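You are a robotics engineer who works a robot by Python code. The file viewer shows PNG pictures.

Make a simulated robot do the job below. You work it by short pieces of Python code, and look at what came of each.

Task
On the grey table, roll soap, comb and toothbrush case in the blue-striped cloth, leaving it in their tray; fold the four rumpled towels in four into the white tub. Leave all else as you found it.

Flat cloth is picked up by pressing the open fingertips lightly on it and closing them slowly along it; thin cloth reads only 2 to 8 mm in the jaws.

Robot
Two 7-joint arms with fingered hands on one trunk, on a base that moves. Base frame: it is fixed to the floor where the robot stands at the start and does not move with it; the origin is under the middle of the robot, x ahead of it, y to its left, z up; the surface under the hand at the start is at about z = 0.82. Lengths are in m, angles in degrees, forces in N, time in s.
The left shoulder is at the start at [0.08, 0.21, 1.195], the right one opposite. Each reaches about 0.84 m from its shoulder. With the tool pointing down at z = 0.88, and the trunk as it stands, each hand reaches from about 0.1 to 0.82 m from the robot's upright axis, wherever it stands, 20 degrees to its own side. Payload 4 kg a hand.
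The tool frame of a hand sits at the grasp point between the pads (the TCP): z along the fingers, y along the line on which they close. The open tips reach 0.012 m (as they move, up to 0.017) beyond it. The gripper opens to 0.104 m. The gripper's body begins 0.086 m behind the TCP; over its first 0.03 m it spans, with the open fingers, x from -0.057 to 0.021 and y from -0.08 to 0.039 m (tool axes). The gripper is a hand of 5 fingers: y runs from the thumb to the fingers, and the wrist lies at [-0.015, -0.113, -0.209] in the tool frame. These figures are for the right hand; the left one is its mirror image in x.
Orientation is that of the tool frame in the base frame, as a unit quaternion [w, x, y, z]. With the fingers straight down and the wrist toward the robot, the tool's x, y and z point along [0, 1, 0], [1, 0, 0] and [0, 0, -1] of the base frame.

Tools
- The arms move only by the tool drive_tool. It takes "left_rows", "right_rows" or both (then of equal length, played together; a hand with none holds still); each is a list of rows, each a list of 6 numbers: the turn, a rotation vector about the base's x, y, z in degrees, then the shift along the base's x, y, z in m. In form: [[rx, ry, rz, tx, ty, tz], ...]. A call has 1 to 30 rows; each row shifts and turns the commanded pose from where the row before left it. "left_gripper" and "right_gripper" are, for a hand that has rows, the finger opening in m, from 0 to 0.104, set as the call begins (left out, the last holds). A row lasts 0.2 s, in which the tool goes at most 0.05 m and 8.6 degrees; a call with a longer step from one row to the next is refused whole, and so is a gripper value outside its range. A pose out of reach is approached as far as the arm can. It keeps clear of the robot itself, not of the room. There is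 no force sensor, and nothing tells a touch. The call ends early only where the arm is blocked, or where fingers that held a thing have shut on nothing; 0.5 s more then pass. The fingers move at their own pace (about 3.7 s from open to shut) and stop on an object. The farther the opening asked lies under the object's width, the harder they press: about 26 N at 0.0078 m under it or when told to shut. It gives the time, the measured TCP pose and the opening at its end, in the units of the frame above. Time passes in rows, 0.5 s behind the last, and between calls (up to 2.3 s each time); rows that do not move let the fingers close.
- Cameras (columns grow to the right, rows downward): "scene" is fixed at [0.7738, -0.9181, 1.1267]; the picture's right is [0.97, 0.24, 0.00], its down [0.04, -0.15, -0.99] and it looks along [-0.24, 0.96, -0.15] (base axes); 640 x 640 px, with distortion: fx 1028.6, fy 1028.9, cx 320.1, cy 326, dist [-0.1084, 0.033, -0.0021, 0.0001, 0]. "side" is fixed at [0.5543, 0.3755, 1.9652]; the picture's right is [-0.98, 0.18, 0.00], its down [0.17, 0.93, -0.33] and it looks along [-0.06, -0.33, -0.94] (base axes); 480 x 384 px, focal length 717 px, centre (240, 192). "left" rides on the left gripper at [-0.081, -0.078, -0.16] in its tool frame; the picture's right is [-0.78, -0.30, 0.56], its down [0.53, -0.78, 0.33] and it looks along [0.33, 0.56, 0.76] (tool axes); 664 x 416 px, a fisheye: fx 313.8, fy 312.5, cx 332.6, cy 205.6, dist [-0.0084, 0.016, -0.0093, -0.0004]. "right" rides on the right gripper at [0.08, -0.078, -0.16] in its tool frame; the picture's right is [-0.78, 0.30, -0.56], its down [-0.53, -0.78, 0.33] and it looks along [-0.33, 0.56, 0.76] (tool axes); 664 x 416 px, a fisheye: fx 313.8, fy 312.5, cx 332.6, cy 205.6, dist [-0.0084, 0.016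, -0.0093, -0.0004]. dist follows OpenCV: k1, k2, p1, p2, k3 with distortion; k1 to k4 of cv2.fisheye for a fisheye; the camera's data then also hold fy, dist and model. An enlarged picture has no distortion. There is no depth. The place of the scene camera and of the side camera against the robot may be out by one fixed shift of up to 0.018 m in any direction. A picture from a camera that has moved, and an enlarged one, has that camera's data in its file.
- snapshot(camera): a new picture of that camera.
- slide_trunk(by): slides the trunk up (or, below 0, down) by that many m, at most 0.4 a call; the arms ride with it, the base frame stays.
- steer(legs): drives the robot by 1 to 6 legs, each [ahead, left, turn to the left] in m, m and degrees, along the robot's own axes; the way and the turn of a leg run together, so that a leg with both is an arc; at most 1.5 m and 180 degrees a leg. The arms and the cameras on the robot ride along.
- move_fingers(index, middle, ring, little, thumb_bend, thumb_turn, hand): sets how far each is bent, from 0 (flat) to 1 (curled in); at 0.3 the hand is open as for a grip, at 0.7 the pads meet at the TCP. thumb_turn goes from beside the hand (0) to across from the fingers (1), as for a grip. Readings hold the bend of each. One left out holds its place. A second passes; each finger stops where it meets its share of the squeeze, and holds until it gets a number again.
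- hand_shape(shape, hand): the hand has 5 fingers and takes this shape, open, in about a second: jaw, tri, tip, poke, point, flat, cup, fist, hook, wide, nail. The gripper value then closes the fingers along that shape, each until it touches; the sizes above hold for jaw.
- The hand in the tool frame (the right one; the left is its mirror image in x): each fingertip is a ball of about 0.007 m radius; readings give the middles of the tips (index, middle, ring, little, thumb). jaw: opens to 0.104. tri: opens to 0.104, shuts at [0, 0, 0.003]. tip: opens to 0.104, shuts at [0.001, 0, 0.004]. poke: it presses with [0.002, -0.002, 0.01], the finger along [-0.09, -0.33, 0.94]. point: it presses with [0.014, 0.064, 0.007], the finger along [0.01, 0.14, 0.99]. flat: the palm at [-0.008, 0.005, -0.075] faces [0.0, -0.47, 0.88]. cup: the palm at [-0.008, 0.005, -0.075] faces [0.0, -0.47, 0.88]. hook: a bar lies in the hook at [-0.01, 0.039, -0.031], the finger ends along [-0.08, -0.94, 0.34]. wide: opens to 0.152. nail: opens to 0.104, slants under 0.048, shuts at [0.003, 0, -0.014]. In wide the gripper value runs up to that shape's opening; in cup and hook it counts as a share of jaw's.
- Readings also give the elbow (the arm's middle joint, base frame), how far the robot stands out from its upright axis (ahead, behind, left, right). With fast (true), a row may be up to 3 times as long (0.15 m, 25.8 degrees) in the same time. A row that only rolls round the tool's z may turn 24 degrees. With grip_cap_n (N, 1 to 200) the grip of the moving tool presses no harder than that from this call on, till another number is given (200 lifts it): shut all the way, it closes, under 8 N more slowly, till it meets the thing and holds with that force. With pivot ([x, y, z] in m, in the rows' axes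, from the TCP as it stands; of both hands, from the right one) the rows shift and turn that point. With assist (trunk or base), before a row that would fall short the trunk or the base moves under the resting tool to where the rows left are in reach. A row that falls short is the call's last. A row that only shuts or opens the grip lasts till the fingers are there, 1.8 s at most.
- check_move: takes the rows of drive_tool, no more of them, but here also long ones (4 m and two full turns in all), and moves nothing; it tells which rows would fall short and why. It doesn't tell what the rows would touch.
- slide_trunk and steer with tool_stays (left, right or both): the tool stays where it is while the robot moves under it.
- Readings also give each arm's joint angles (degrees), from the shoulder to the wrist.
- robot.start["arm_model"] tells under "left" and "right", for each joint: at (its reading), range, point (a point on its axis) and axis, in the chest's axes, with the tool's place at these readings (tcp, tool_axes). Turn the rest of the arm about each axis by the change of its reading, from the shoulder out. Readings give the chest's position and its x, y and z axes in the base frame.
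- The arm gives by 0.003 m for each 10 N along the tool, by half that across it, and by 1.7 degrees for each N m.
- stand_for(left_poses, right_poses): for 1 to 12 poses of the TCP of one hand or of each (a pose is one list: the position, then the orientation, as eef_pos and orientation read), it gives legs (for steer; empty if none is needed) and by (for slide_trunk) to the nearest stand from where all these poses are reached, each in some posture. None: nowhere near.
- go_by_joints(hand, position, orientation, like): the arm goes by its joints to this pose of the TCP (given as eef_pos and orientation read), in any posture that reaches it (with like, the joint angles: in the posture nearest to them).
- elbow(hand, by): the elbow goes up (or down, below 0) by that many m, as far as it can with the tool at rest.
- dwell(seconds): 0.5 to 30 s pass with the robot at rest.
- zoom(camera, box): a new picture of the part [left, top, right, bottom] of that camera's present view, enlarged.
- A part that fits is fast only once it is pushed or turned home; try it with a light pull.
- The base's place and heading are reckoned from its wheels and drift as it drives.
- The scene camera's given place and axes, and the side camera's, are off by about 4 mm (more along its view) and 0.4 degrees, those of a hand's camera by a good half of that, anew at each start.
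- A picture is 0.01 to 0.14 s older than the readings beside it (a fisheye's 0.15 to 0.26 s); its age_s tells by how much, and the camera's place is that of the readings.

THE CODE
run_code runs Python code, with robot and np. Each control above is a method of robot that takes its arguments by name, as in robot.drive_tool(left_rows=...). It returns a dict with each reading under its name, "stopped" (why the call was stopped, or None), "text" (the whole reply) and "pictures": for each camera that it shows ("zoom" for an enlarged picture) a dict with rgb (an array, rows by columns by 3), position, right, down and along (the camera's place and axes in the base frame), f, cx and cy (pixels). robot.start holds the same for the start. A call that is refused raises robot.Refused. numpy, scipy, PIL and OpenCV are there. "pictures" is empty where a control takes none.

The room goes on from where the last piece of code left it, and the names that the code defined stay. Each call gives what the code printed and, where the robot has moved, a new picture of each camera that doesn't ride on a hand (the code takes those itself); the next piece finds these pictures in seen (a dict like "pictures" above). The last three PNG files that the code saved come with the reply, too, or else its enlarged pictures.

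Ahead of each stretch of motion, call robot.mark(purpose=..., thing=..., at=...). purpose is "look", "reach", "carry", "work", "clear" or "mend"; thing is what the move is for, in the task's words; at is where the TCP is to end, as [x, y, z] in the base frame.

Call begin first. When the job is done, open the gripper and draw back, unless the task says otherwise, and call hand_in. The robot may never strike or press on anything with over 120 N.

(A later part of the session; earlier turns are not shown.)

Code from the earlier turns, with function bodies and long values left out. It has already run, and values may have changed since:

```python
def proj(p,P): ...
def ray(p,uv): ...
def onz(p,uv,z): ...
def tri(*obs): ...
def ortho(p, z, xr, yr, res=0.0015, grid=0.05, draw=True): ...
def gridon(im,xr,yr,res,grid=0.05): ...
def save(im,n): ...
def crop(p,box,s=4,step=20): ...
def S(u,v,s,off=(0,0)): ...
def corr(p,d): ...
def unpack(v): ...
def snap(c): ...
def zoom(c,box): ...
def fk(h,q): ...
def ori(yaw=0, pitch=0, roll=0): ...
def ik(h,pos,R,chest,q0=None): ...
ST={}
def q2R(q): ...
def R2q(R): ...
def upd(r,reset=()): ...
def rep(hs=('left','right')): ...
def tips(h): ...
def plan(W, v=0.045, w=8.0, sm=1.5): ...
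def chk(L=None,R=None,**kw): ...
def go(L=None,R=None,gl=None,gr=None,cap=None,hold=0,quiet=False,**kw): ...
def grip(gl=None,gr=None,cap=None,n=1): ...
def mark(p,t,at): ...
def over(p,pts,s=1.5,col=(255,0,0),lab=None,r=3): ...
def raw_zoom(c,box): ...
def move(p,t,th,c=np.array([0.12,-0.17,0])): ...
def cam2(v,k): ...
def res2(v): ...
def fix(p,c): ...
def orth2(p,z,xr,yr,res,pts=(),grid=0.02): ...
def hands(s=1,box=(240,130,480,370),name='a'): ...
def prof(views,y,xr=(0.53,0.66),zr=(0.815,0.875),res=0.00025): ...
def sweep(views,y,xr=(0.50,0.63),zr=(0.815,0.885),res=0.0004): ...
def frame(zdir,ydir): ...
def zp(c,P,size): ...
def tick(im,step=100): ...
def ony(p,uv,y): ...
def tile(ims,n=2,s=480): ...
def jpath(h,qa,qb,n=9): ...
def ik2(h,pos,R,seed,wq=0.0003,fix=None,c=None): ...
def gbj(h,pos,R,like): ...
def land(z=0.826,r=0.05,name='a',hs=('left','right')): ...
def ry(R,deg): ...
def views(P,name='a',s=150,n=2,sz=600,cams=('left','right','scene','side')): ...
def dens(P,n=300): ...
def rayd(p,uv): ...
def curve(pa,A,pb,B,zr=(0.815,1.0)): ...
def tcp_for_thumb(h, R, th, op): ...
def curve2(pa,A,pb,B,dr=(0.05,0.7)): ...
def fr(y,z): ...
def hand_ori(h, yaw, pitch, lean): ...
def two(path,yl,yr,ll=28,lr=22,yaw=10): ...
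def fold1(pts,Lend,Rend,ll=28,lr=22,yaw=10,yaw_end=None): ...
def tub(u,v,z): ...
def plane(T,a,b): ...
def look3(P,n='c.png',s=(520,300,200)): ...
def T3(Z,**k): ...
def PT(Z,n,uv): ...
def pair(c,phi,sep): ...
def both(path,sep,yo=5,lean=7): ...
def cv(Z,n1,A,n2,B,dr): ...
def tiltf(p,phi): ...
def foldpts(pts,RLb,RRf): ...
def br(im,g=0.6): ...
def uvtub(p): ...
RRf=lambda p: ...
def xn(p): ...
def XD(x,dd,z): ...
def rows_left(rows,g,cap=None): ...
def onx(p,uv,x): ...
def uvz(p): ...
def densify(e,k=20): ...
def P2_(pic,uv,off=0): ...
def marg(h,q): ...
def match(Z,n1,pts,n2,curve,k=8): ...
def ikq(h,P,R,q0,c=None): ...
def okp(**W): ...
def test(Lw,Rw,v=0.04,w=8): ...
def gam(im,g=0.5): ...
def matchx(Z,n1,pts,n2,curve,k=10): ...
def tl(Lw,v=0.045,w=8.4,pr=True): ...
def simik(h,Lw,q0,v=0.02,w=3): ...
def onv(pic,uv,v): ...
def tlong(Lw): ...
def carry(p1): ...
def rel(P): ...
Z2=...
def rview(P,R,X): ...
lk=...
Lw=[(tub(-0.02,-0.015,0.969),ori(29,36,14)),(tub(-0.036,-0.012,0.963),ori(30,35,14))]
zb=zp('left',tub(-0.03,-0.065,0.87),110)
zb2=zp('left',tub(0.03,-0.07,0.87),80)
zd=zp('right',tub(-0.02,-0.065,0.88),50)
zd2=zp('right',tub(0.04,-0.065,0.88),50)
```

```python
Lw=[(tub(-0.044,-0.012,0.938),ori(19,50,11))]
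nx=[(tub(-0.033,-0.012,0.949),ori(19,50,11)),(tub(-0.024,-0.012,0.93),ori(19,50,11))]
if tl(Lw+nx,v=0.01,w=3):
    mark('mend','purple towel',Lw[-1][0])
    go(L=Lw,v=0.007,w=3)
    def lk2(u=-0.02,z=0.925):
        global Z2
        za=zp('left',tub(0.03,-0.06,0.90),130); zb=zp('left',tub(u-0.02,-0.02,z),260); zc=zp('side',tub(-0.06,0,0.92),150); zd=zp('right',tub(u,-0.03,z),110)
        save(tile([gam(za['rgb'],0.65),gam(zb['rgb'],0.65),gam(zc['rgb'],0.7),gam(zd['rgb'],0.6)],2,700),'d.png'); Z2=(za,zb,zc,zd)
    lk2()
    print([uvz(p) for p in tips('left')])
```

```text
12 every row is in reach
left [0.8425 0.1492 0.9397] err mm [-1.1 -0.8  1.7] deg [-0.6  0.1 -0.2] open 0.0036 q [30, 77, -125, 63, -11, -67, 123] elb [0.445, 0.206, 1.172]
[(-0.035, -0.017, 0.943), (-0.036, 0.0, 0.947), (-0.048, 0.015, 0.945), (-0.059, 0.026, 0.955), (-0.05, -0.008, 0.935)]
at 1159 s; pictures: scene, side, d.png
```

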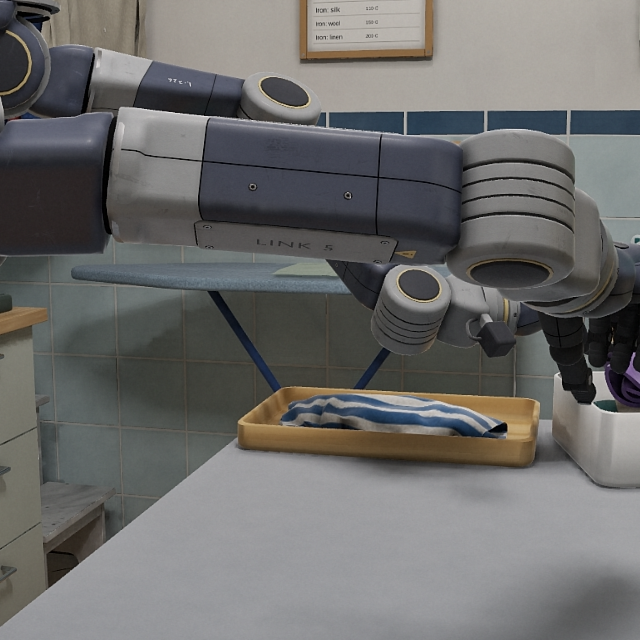

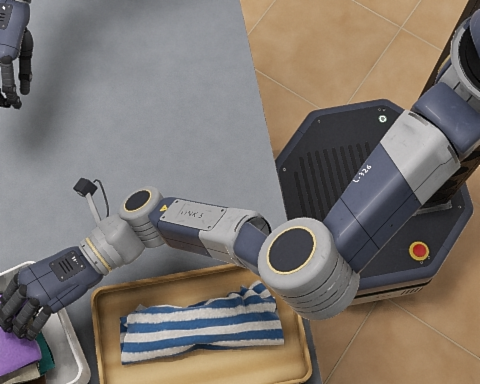

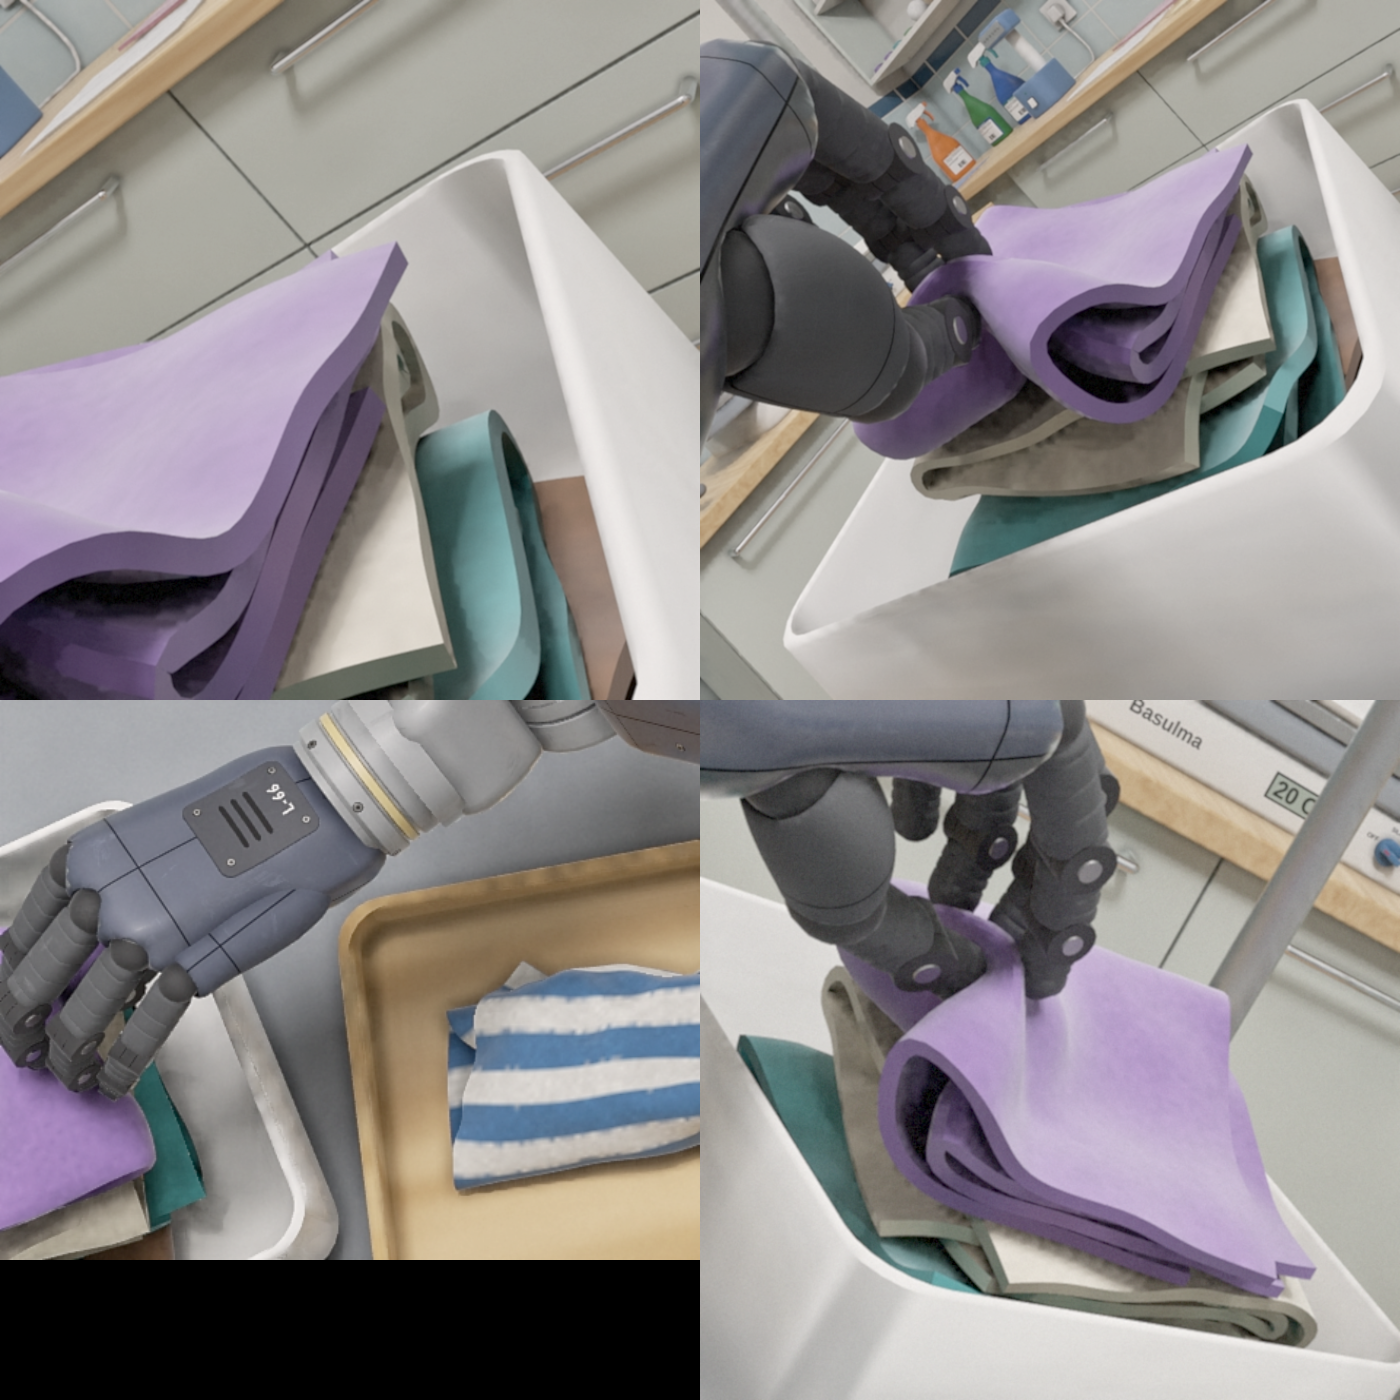

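```python
Lw=[(tub(-0.018,-0.015,0.960),ori(22,44,13)),(tub(0.016,-0.019,0.988),ori(24,42,15)),(tub(0.04,-0.021,1.006),ori(25,42,15)),(tub(0.064,-0.021,1.009),ori(25,42,15))]
if tl(Lw,v=0.011,w=3):
    mark('mend','purple towel',Lw[-1][0])
    go(L=Lw,v=0.011,w=3)
    lk(0.05,0.94)
```

```text
14 every row is in reach
left [0.95   0.1688 1.0104] err mm [-0.3 -0.5  1.4] deg [-0.4 -0.   0. ] open 0.0034 q [11, 80, -110, 24, 13, -48, 93] elb [0.486, 0.1179, 1.184]
at 1163 s; pictures: scene, side, d.png
```

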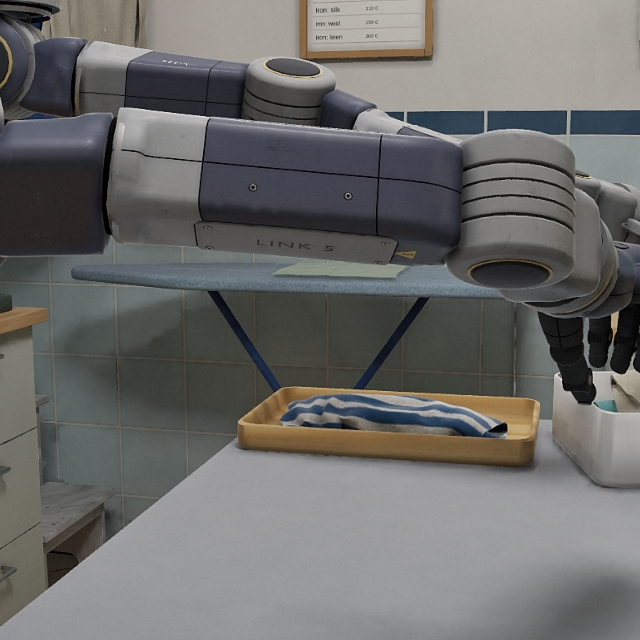

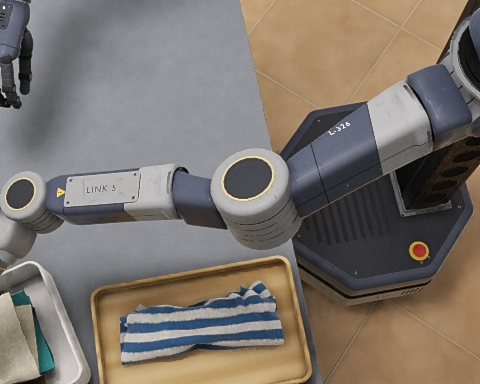

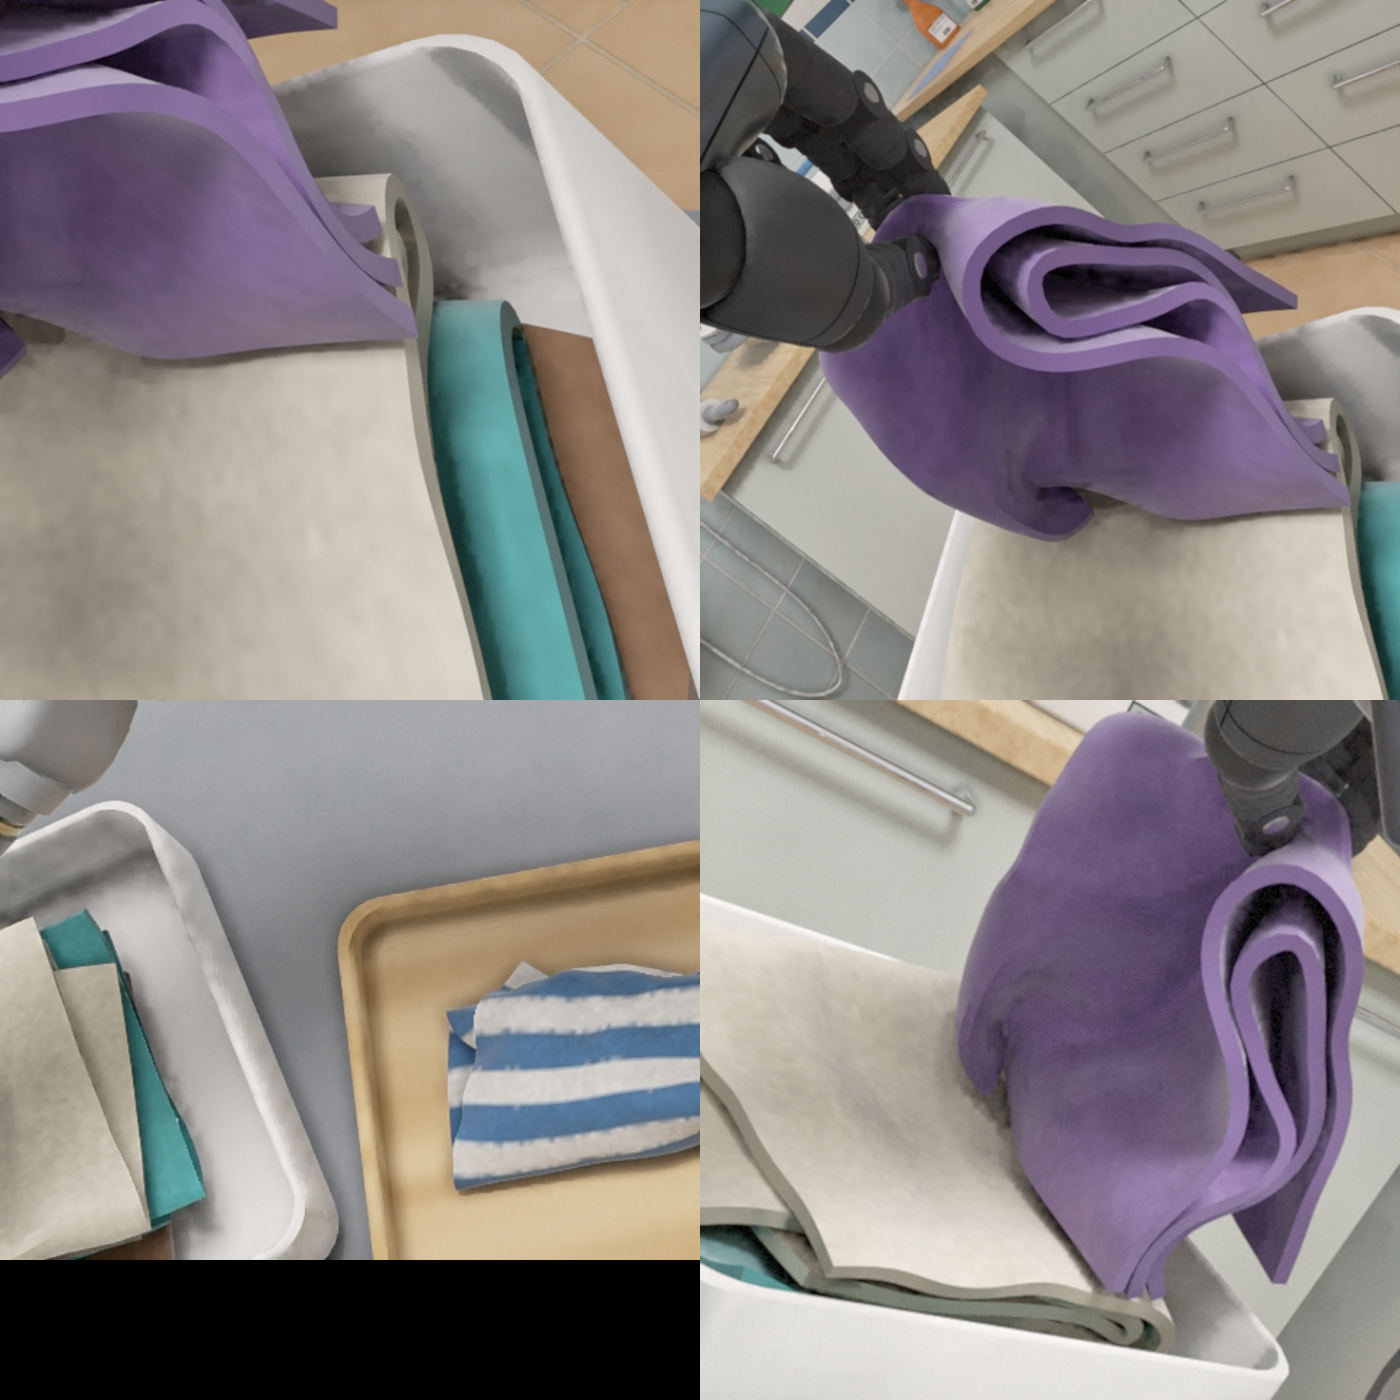

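```python
for nm,k in [('bottom',dict(a=(415,328),d=(1120,1294))),('3rd',dict(a=(400,275),d=(1135,1294))),('2nd',dict(a=(378,222),d=(1157,1297))),('top',dict(a=(336,18),d=(1279,1282)))]:
    p=T3(Z2,**k); print(nm,uvz(p))
Lw=[(tub(0.054,-0.022,1.001),ori(25,42,15)),(tub(0.032,-0.022,0.993),ori(24,41,15))]
if tl(Lw,v=0.01,w=3):
    mark('carry','purple towel',tub(-0.035,-0.016,0.935))
    go(L=Lw,v=0.006,w=3)
    lk(0.05,0.94)
```

```text
[0.9434 0.1145 0.8951] [0.0007 0.0007]
bottom (0.043, -0.072, 0.895)
[0.9515 0.1192 0.8941] [0.0003 0.0003]
3rd (0.052, -0.07, 0.894)
[0.9618 0.1254 0.8926] [0.0002 0.0002]
2nd (0.064, -0.066, 0.893)
[0.9951 0.1285 0.9084] [0.0007 0.0007]
top (0.097, -0.072, 0.908)
6 every row is in reach
left [0.9185 0.1592 0.9951] err mm [-1.1 -0.8  2.1] deg [-0.4  0.1 -0.1] open 0.0034 q [18, 82, -114, 40, 12, -56, 98] elb [0.477, 0.151, 1.193]
at 1165 s; pictures: scene, side, d.png
```

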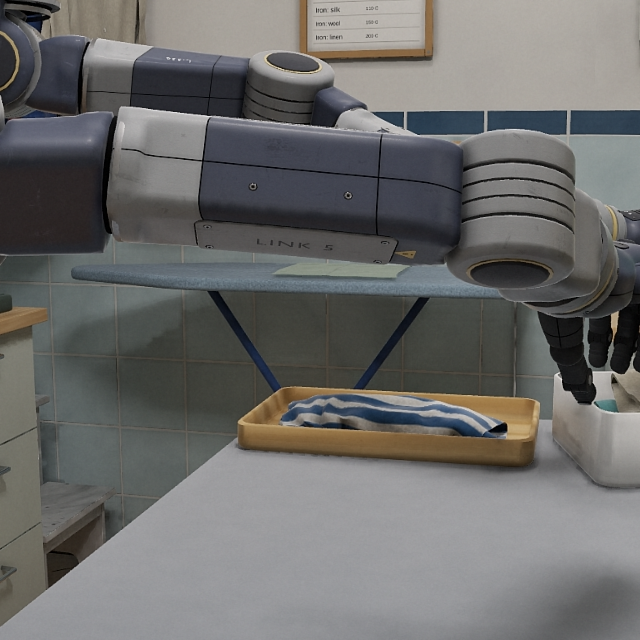

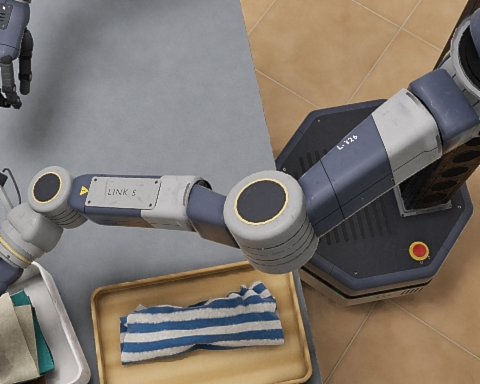

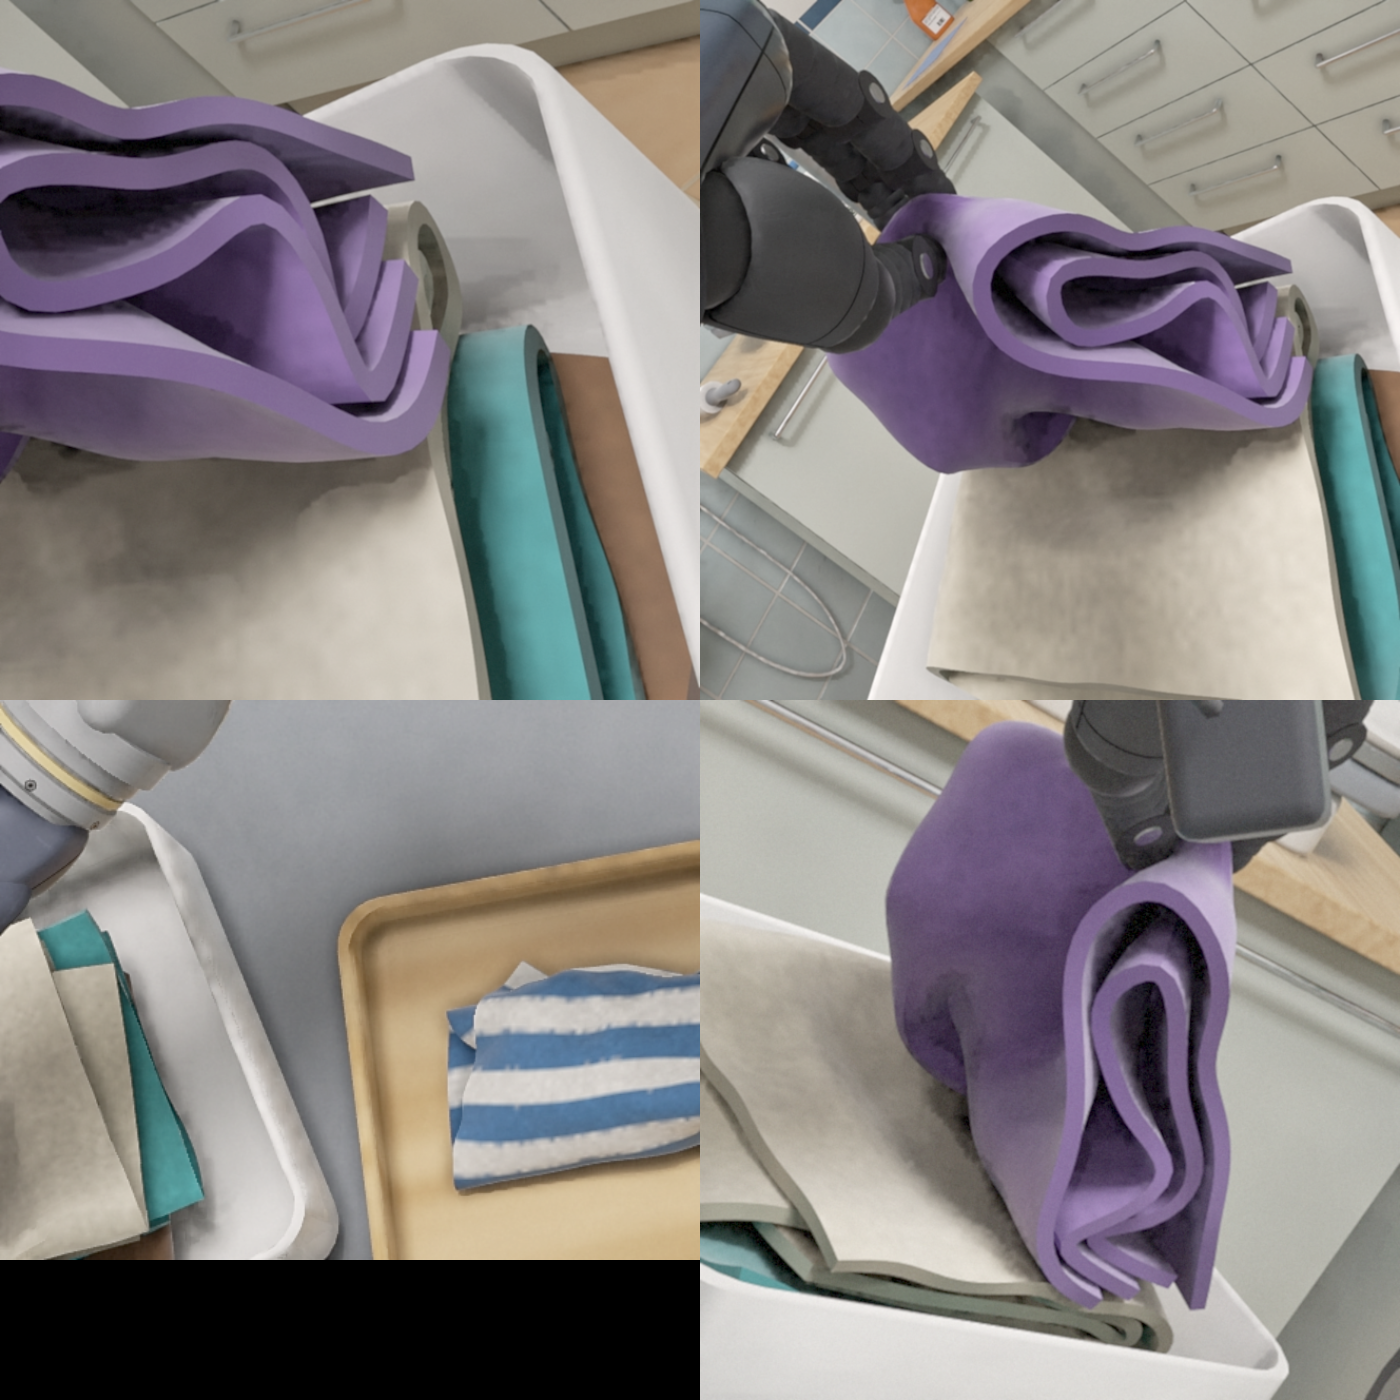

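```python
for nm,k in [('bottom',dict(a=(442,335),d=(1097,1301))),('3rd',dict(a=(412,268),d=(1134,1294))),('2nd',dict(a=(380,203),d=(1172,1283))),('top',dict(a=(412,168),d=(1199,1308)))]:
    p=T3(Z2,**k); print(nm,uvz(p))
Lw=[(tub(0.005,-0.021,0.986),ori(24,40,15)),(tub(-0.018,-0.02,0.972),ori(24,38,14))]
if tl(Lw,v=0.01,w=3):
    go(L=Lw,v=0.007,w=3)
    lk(0.04,0.935)
```

```text
[0.9406 0.1151 0.8907] [0.0007 0.0007]
bottom (0.041, -0.071, 0.891)
[0.9513 0.1193 0.8943] [0.0004 0.0004]
3rd (0.052, -0.07, 0.894)
[0.9618 0.1234 0.8992] [0.0002 0.0002]
2nd (0.063, -0.068, 0.899)
[0.9717 0.1212 0.8961] [0.0001 0.0001]
top (0.072, -0.073, 0.896)
7 every row is in reach
left [0.8692 0.1488 0.974 ] err mm [-1.6 -0.2  2. ] deg [-0.4 -0.   0.1] open 0.0034 q [25, 83, -115, 57, 12, -63, 100] elb [0.461, 0.186, 1.199]
at 1167 s; pictures: scene, side, d.png
```

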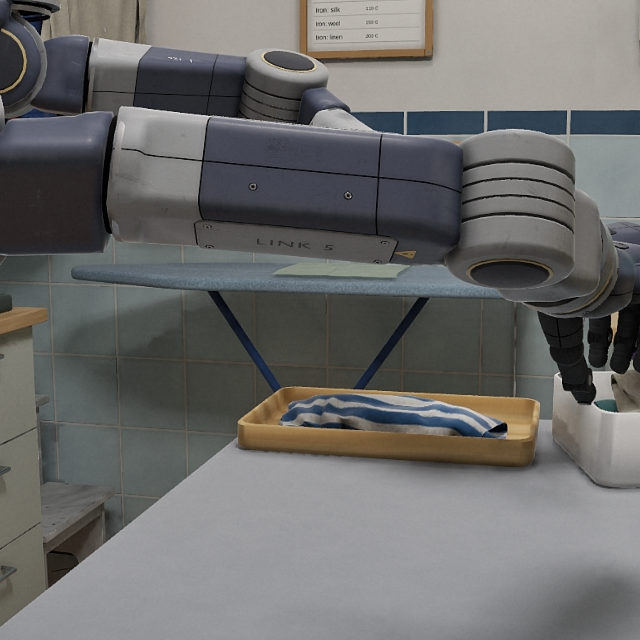

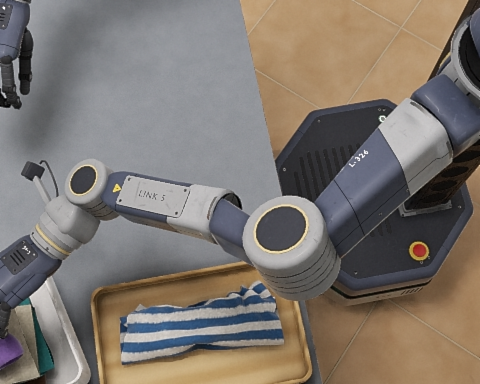

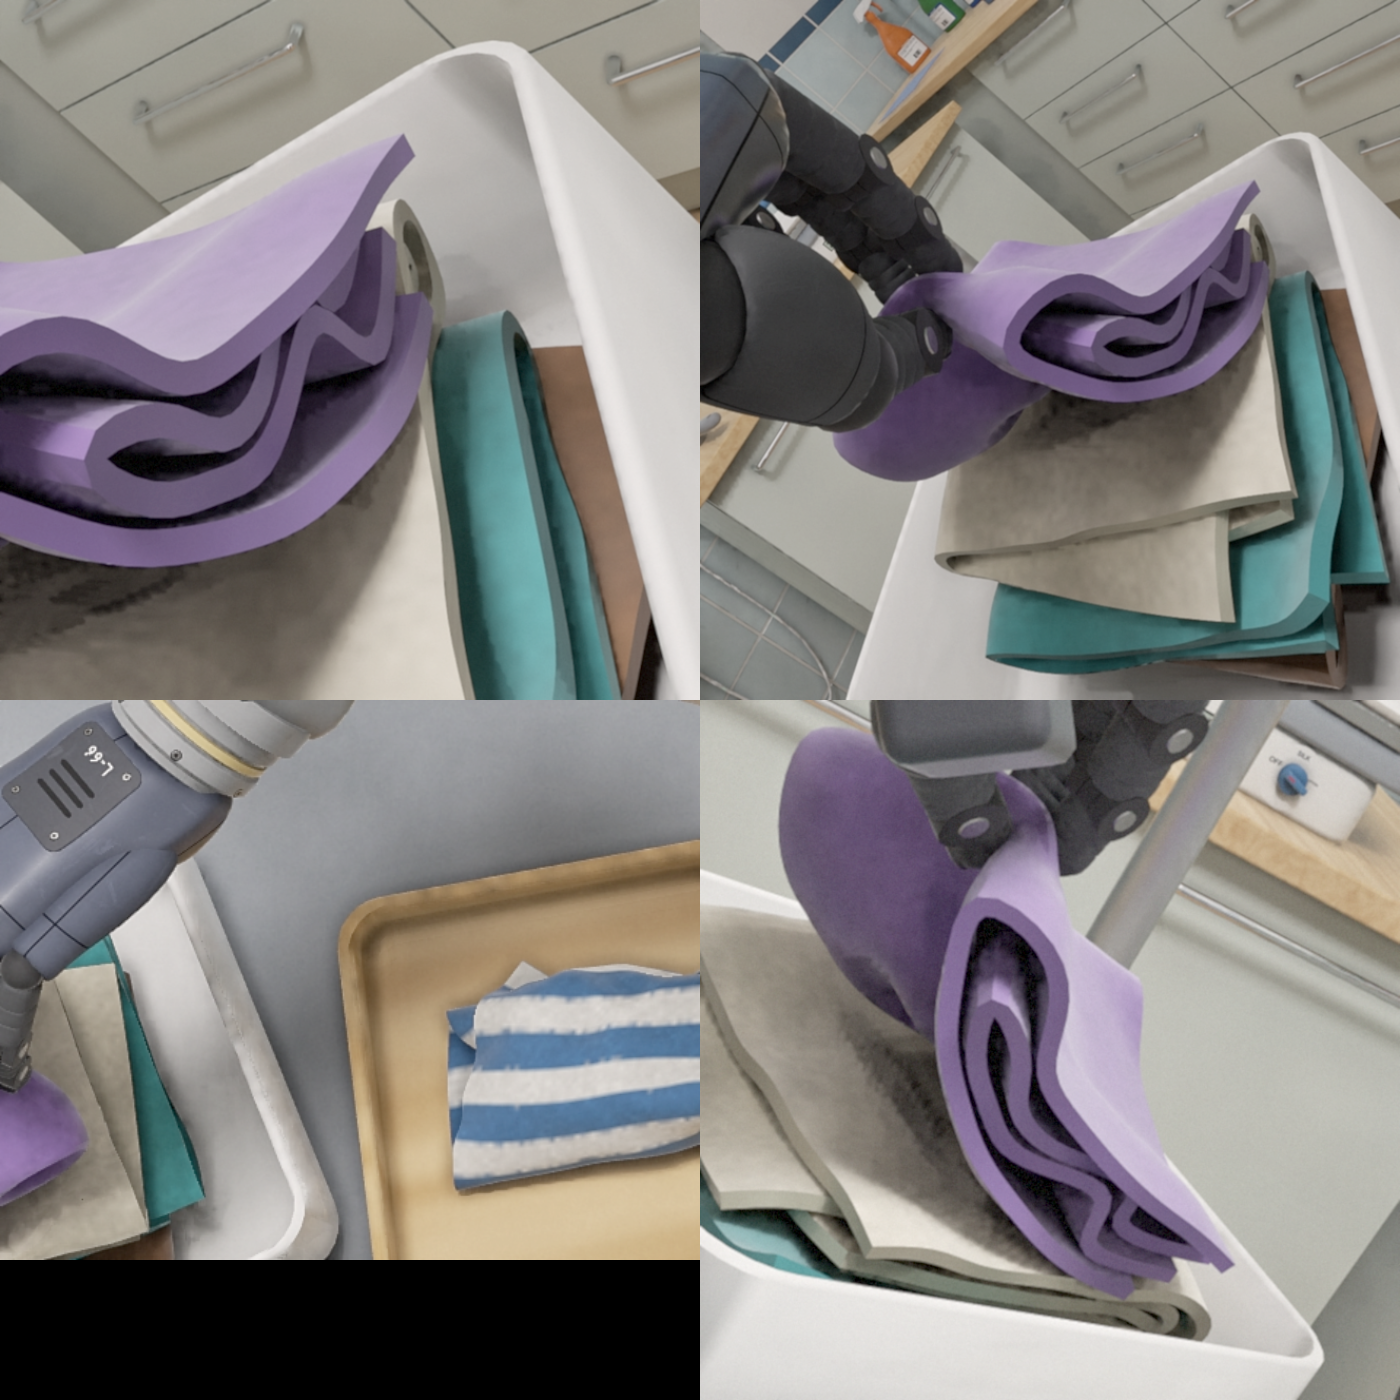

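```python
for nm,k in [('bottom',dict(a=(428,300),d=(1130,1292))),('3rd',dict(a=(390,233),d=(1173,1275))),('top',dict(a=(409,145),d=(1230,1267))),('outer fold',dict(b=(1030,300),d=(992,908))),('inner fold',dict(b=(1100,345),d=(992,1010)))]:
    p=T3(Z2,**k); print(nm,uvz(p))
Lw=[(tub(-0.038,-0.018,0.954),ori(23,37,13)),(tub(-0.050,-0.017,0.936),ori(22,36,12))]
if tl(Lw,v=0.01,w=3):
    go(L=Lw,v=0.007,w=3)
    lk2(-0.005,0.92)
```

```text
[0.9402 0.1166 0.8885] [0.0006 0.0006]
bottom (0.041, -0.069, 0.888)
[0.9514 0.1211 0.8953] [0.0005 0.0005]
3rd (0.053, -0.068, 0.895)
[0.9562 0.1087 0.9085] [0.0008 0.0008]
top (0.054, -0.081, 0.908)
[0.8485 0.0896 0.975 ] [0.0034 0.0034]
outer fold (-0.055, -0.072, 0.975)
[0.8632 0.1034 0.9481] [0. 0.]
inner fold (-0.037, -0.062, 0.948)
7 every row is in reach
left [0.8374 0.1433 0.9375] err mm [-1.7 -0.3  1.5] deg [-0.6  0.3 -0.1] open 0.0036 q [30, 81, -118, 65, 8, -63, 105] elb [0.447, 0.208, 1.189]
at 1170 s; pictures: scene, side, d.png
```

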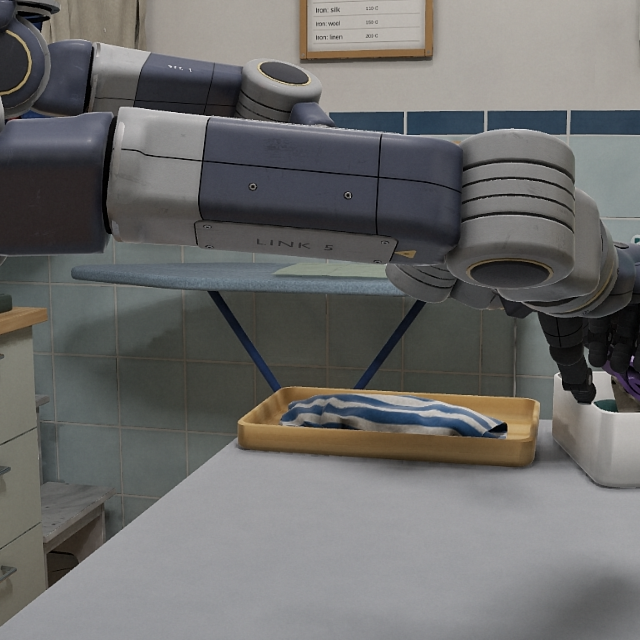

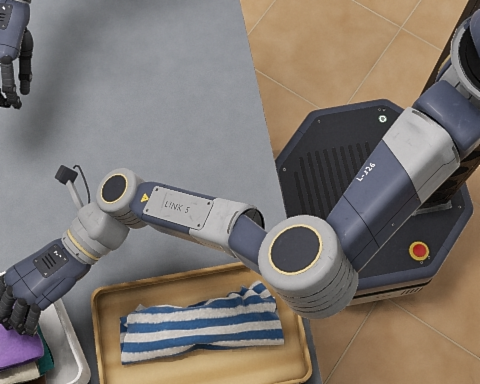

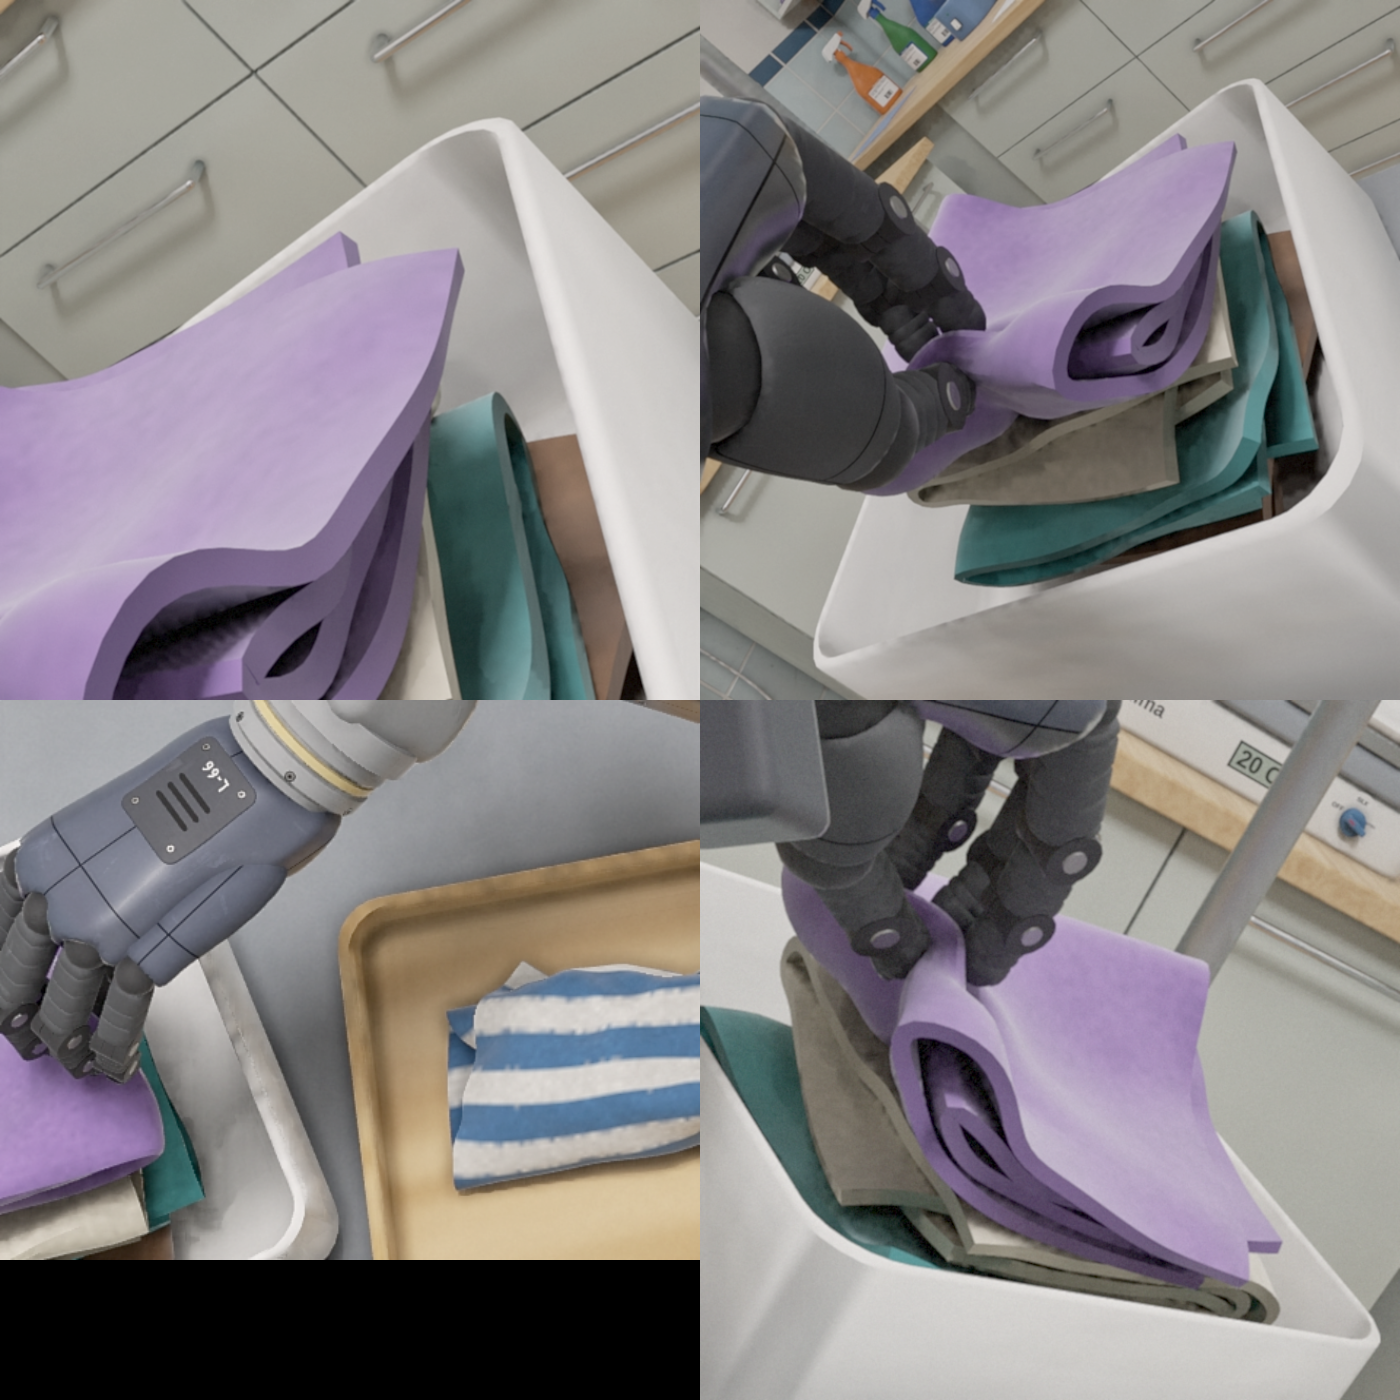

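```python
print(uvz(ST['left_eef_pos']))
for nm,k in [('2nd',dict(a=(349,238),d=(1280,1246))),('top',dict(a=(461,258),d=(1248,1283))),('outer fold',dict(b=(1068,345),d=(910,1035))),('inner fold',dict(b=(1137,340),d=(952,1120))),('top spine',dict(b=(945,197),d=(1208,963))),('cream nr',dict(b=(1233,363),d=(968,1245)))]:
    p=T3(Z2,**k); print(nm,uvz(p))
print('bottom',uvz(onv(*PT(Z2,'d',(1202,1282)),-0.069)))
print('spine fold',uvz(onz(*PT(Z2,'c',(163,1155)),0.935)))
zd=zp('right',tub(0.03,-0.06,0.895),50); zb=zp('left',tub(0.0,-0.065,0.90),60); ze=zp('left',tub(-0.03,0.04,0.92),110); zc=zp('side',tub(-0.04,0.05,0.92),70)
save(tile([gam(zd['rgb'],0.5),gam(zb['rgb'],0.55),gam(ze['rgb'],0.5),gam(zc['rgb'],0.6)],2,700),'e.png')
```

```text
(-0.052, -0.017, 0.938)
[0.9583 0.1222 0.9034] [0.0015 0.0015]
2nd (0.06, -0.069, 0.903)
[0.9409 0.0995 0.8993] [0.0016 0.0016]
top (0.037, -0.086, 0.899)
[0.8217 0.0888 0.9372] [0.0022 0.0022]
outer fold (-0.081, -0.065, 0.937)
[0.842  0.0955 0.9169] [0.0006 0.0006]
inner fold (-0.06, -0.064, 0.917)
[0.9408 0.2171 0.9428] [0.0016 0.0016]
top spine (0.067, 0.028, 0.943)
[0.8618 0.0979 0.8838] [0.0009 0.0009]
cream nr (-0.04, -0.067, 0.884)
bottom (0.04, -0.069, 0.888)
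spine fold (-0.061, 0.052, 0.935)
at 1170 s; pictures: e.png
```

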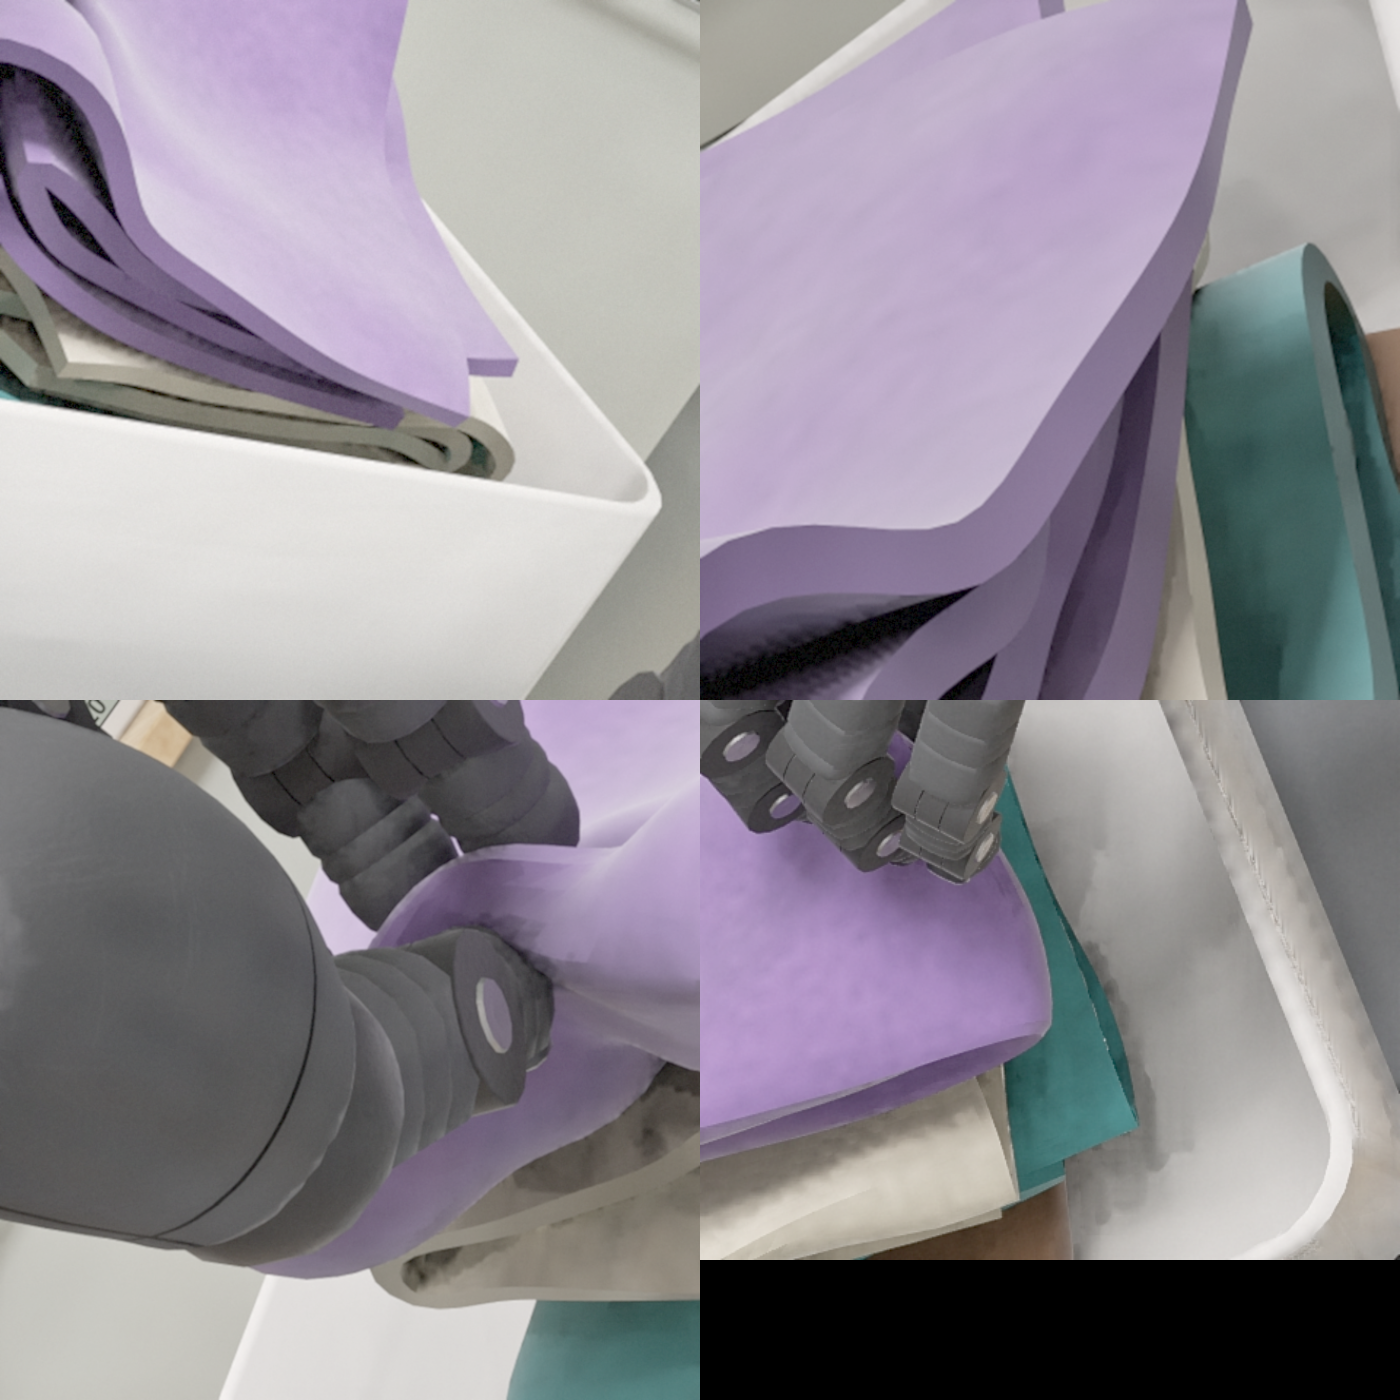

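```python
Lw=[(tub(-0.053,-0.017,0.936),ori(22,34,12))]
mark('clear','purple towel',tub(-0.14,-0.03,1.03))
go(L=Lw,v=0.002,w=1,gl=0.046,hold=5)
print([uvz(p) for p in tips('left')])
lk2(-0.005,0.92)
```

```text
left [0.8347 0.1426 0.9378] err mm [-1.5 -0.3  1.8] deg [-0.3  0.  -0.1] open 0.0456 q [31, 81, -117, 66, 10, -63, 103] elb [0.446, 0.21, 1.192]
[(-0.026, -0.019, 0.95), (-0.031, -0.002, 0.954), (-0.037, 0.012, 0.959), (-0.044, 0.024, 0.973), (-0.079, -0.019, 0.918)]
at 1171 s; pictures: scene, side, d.png
```

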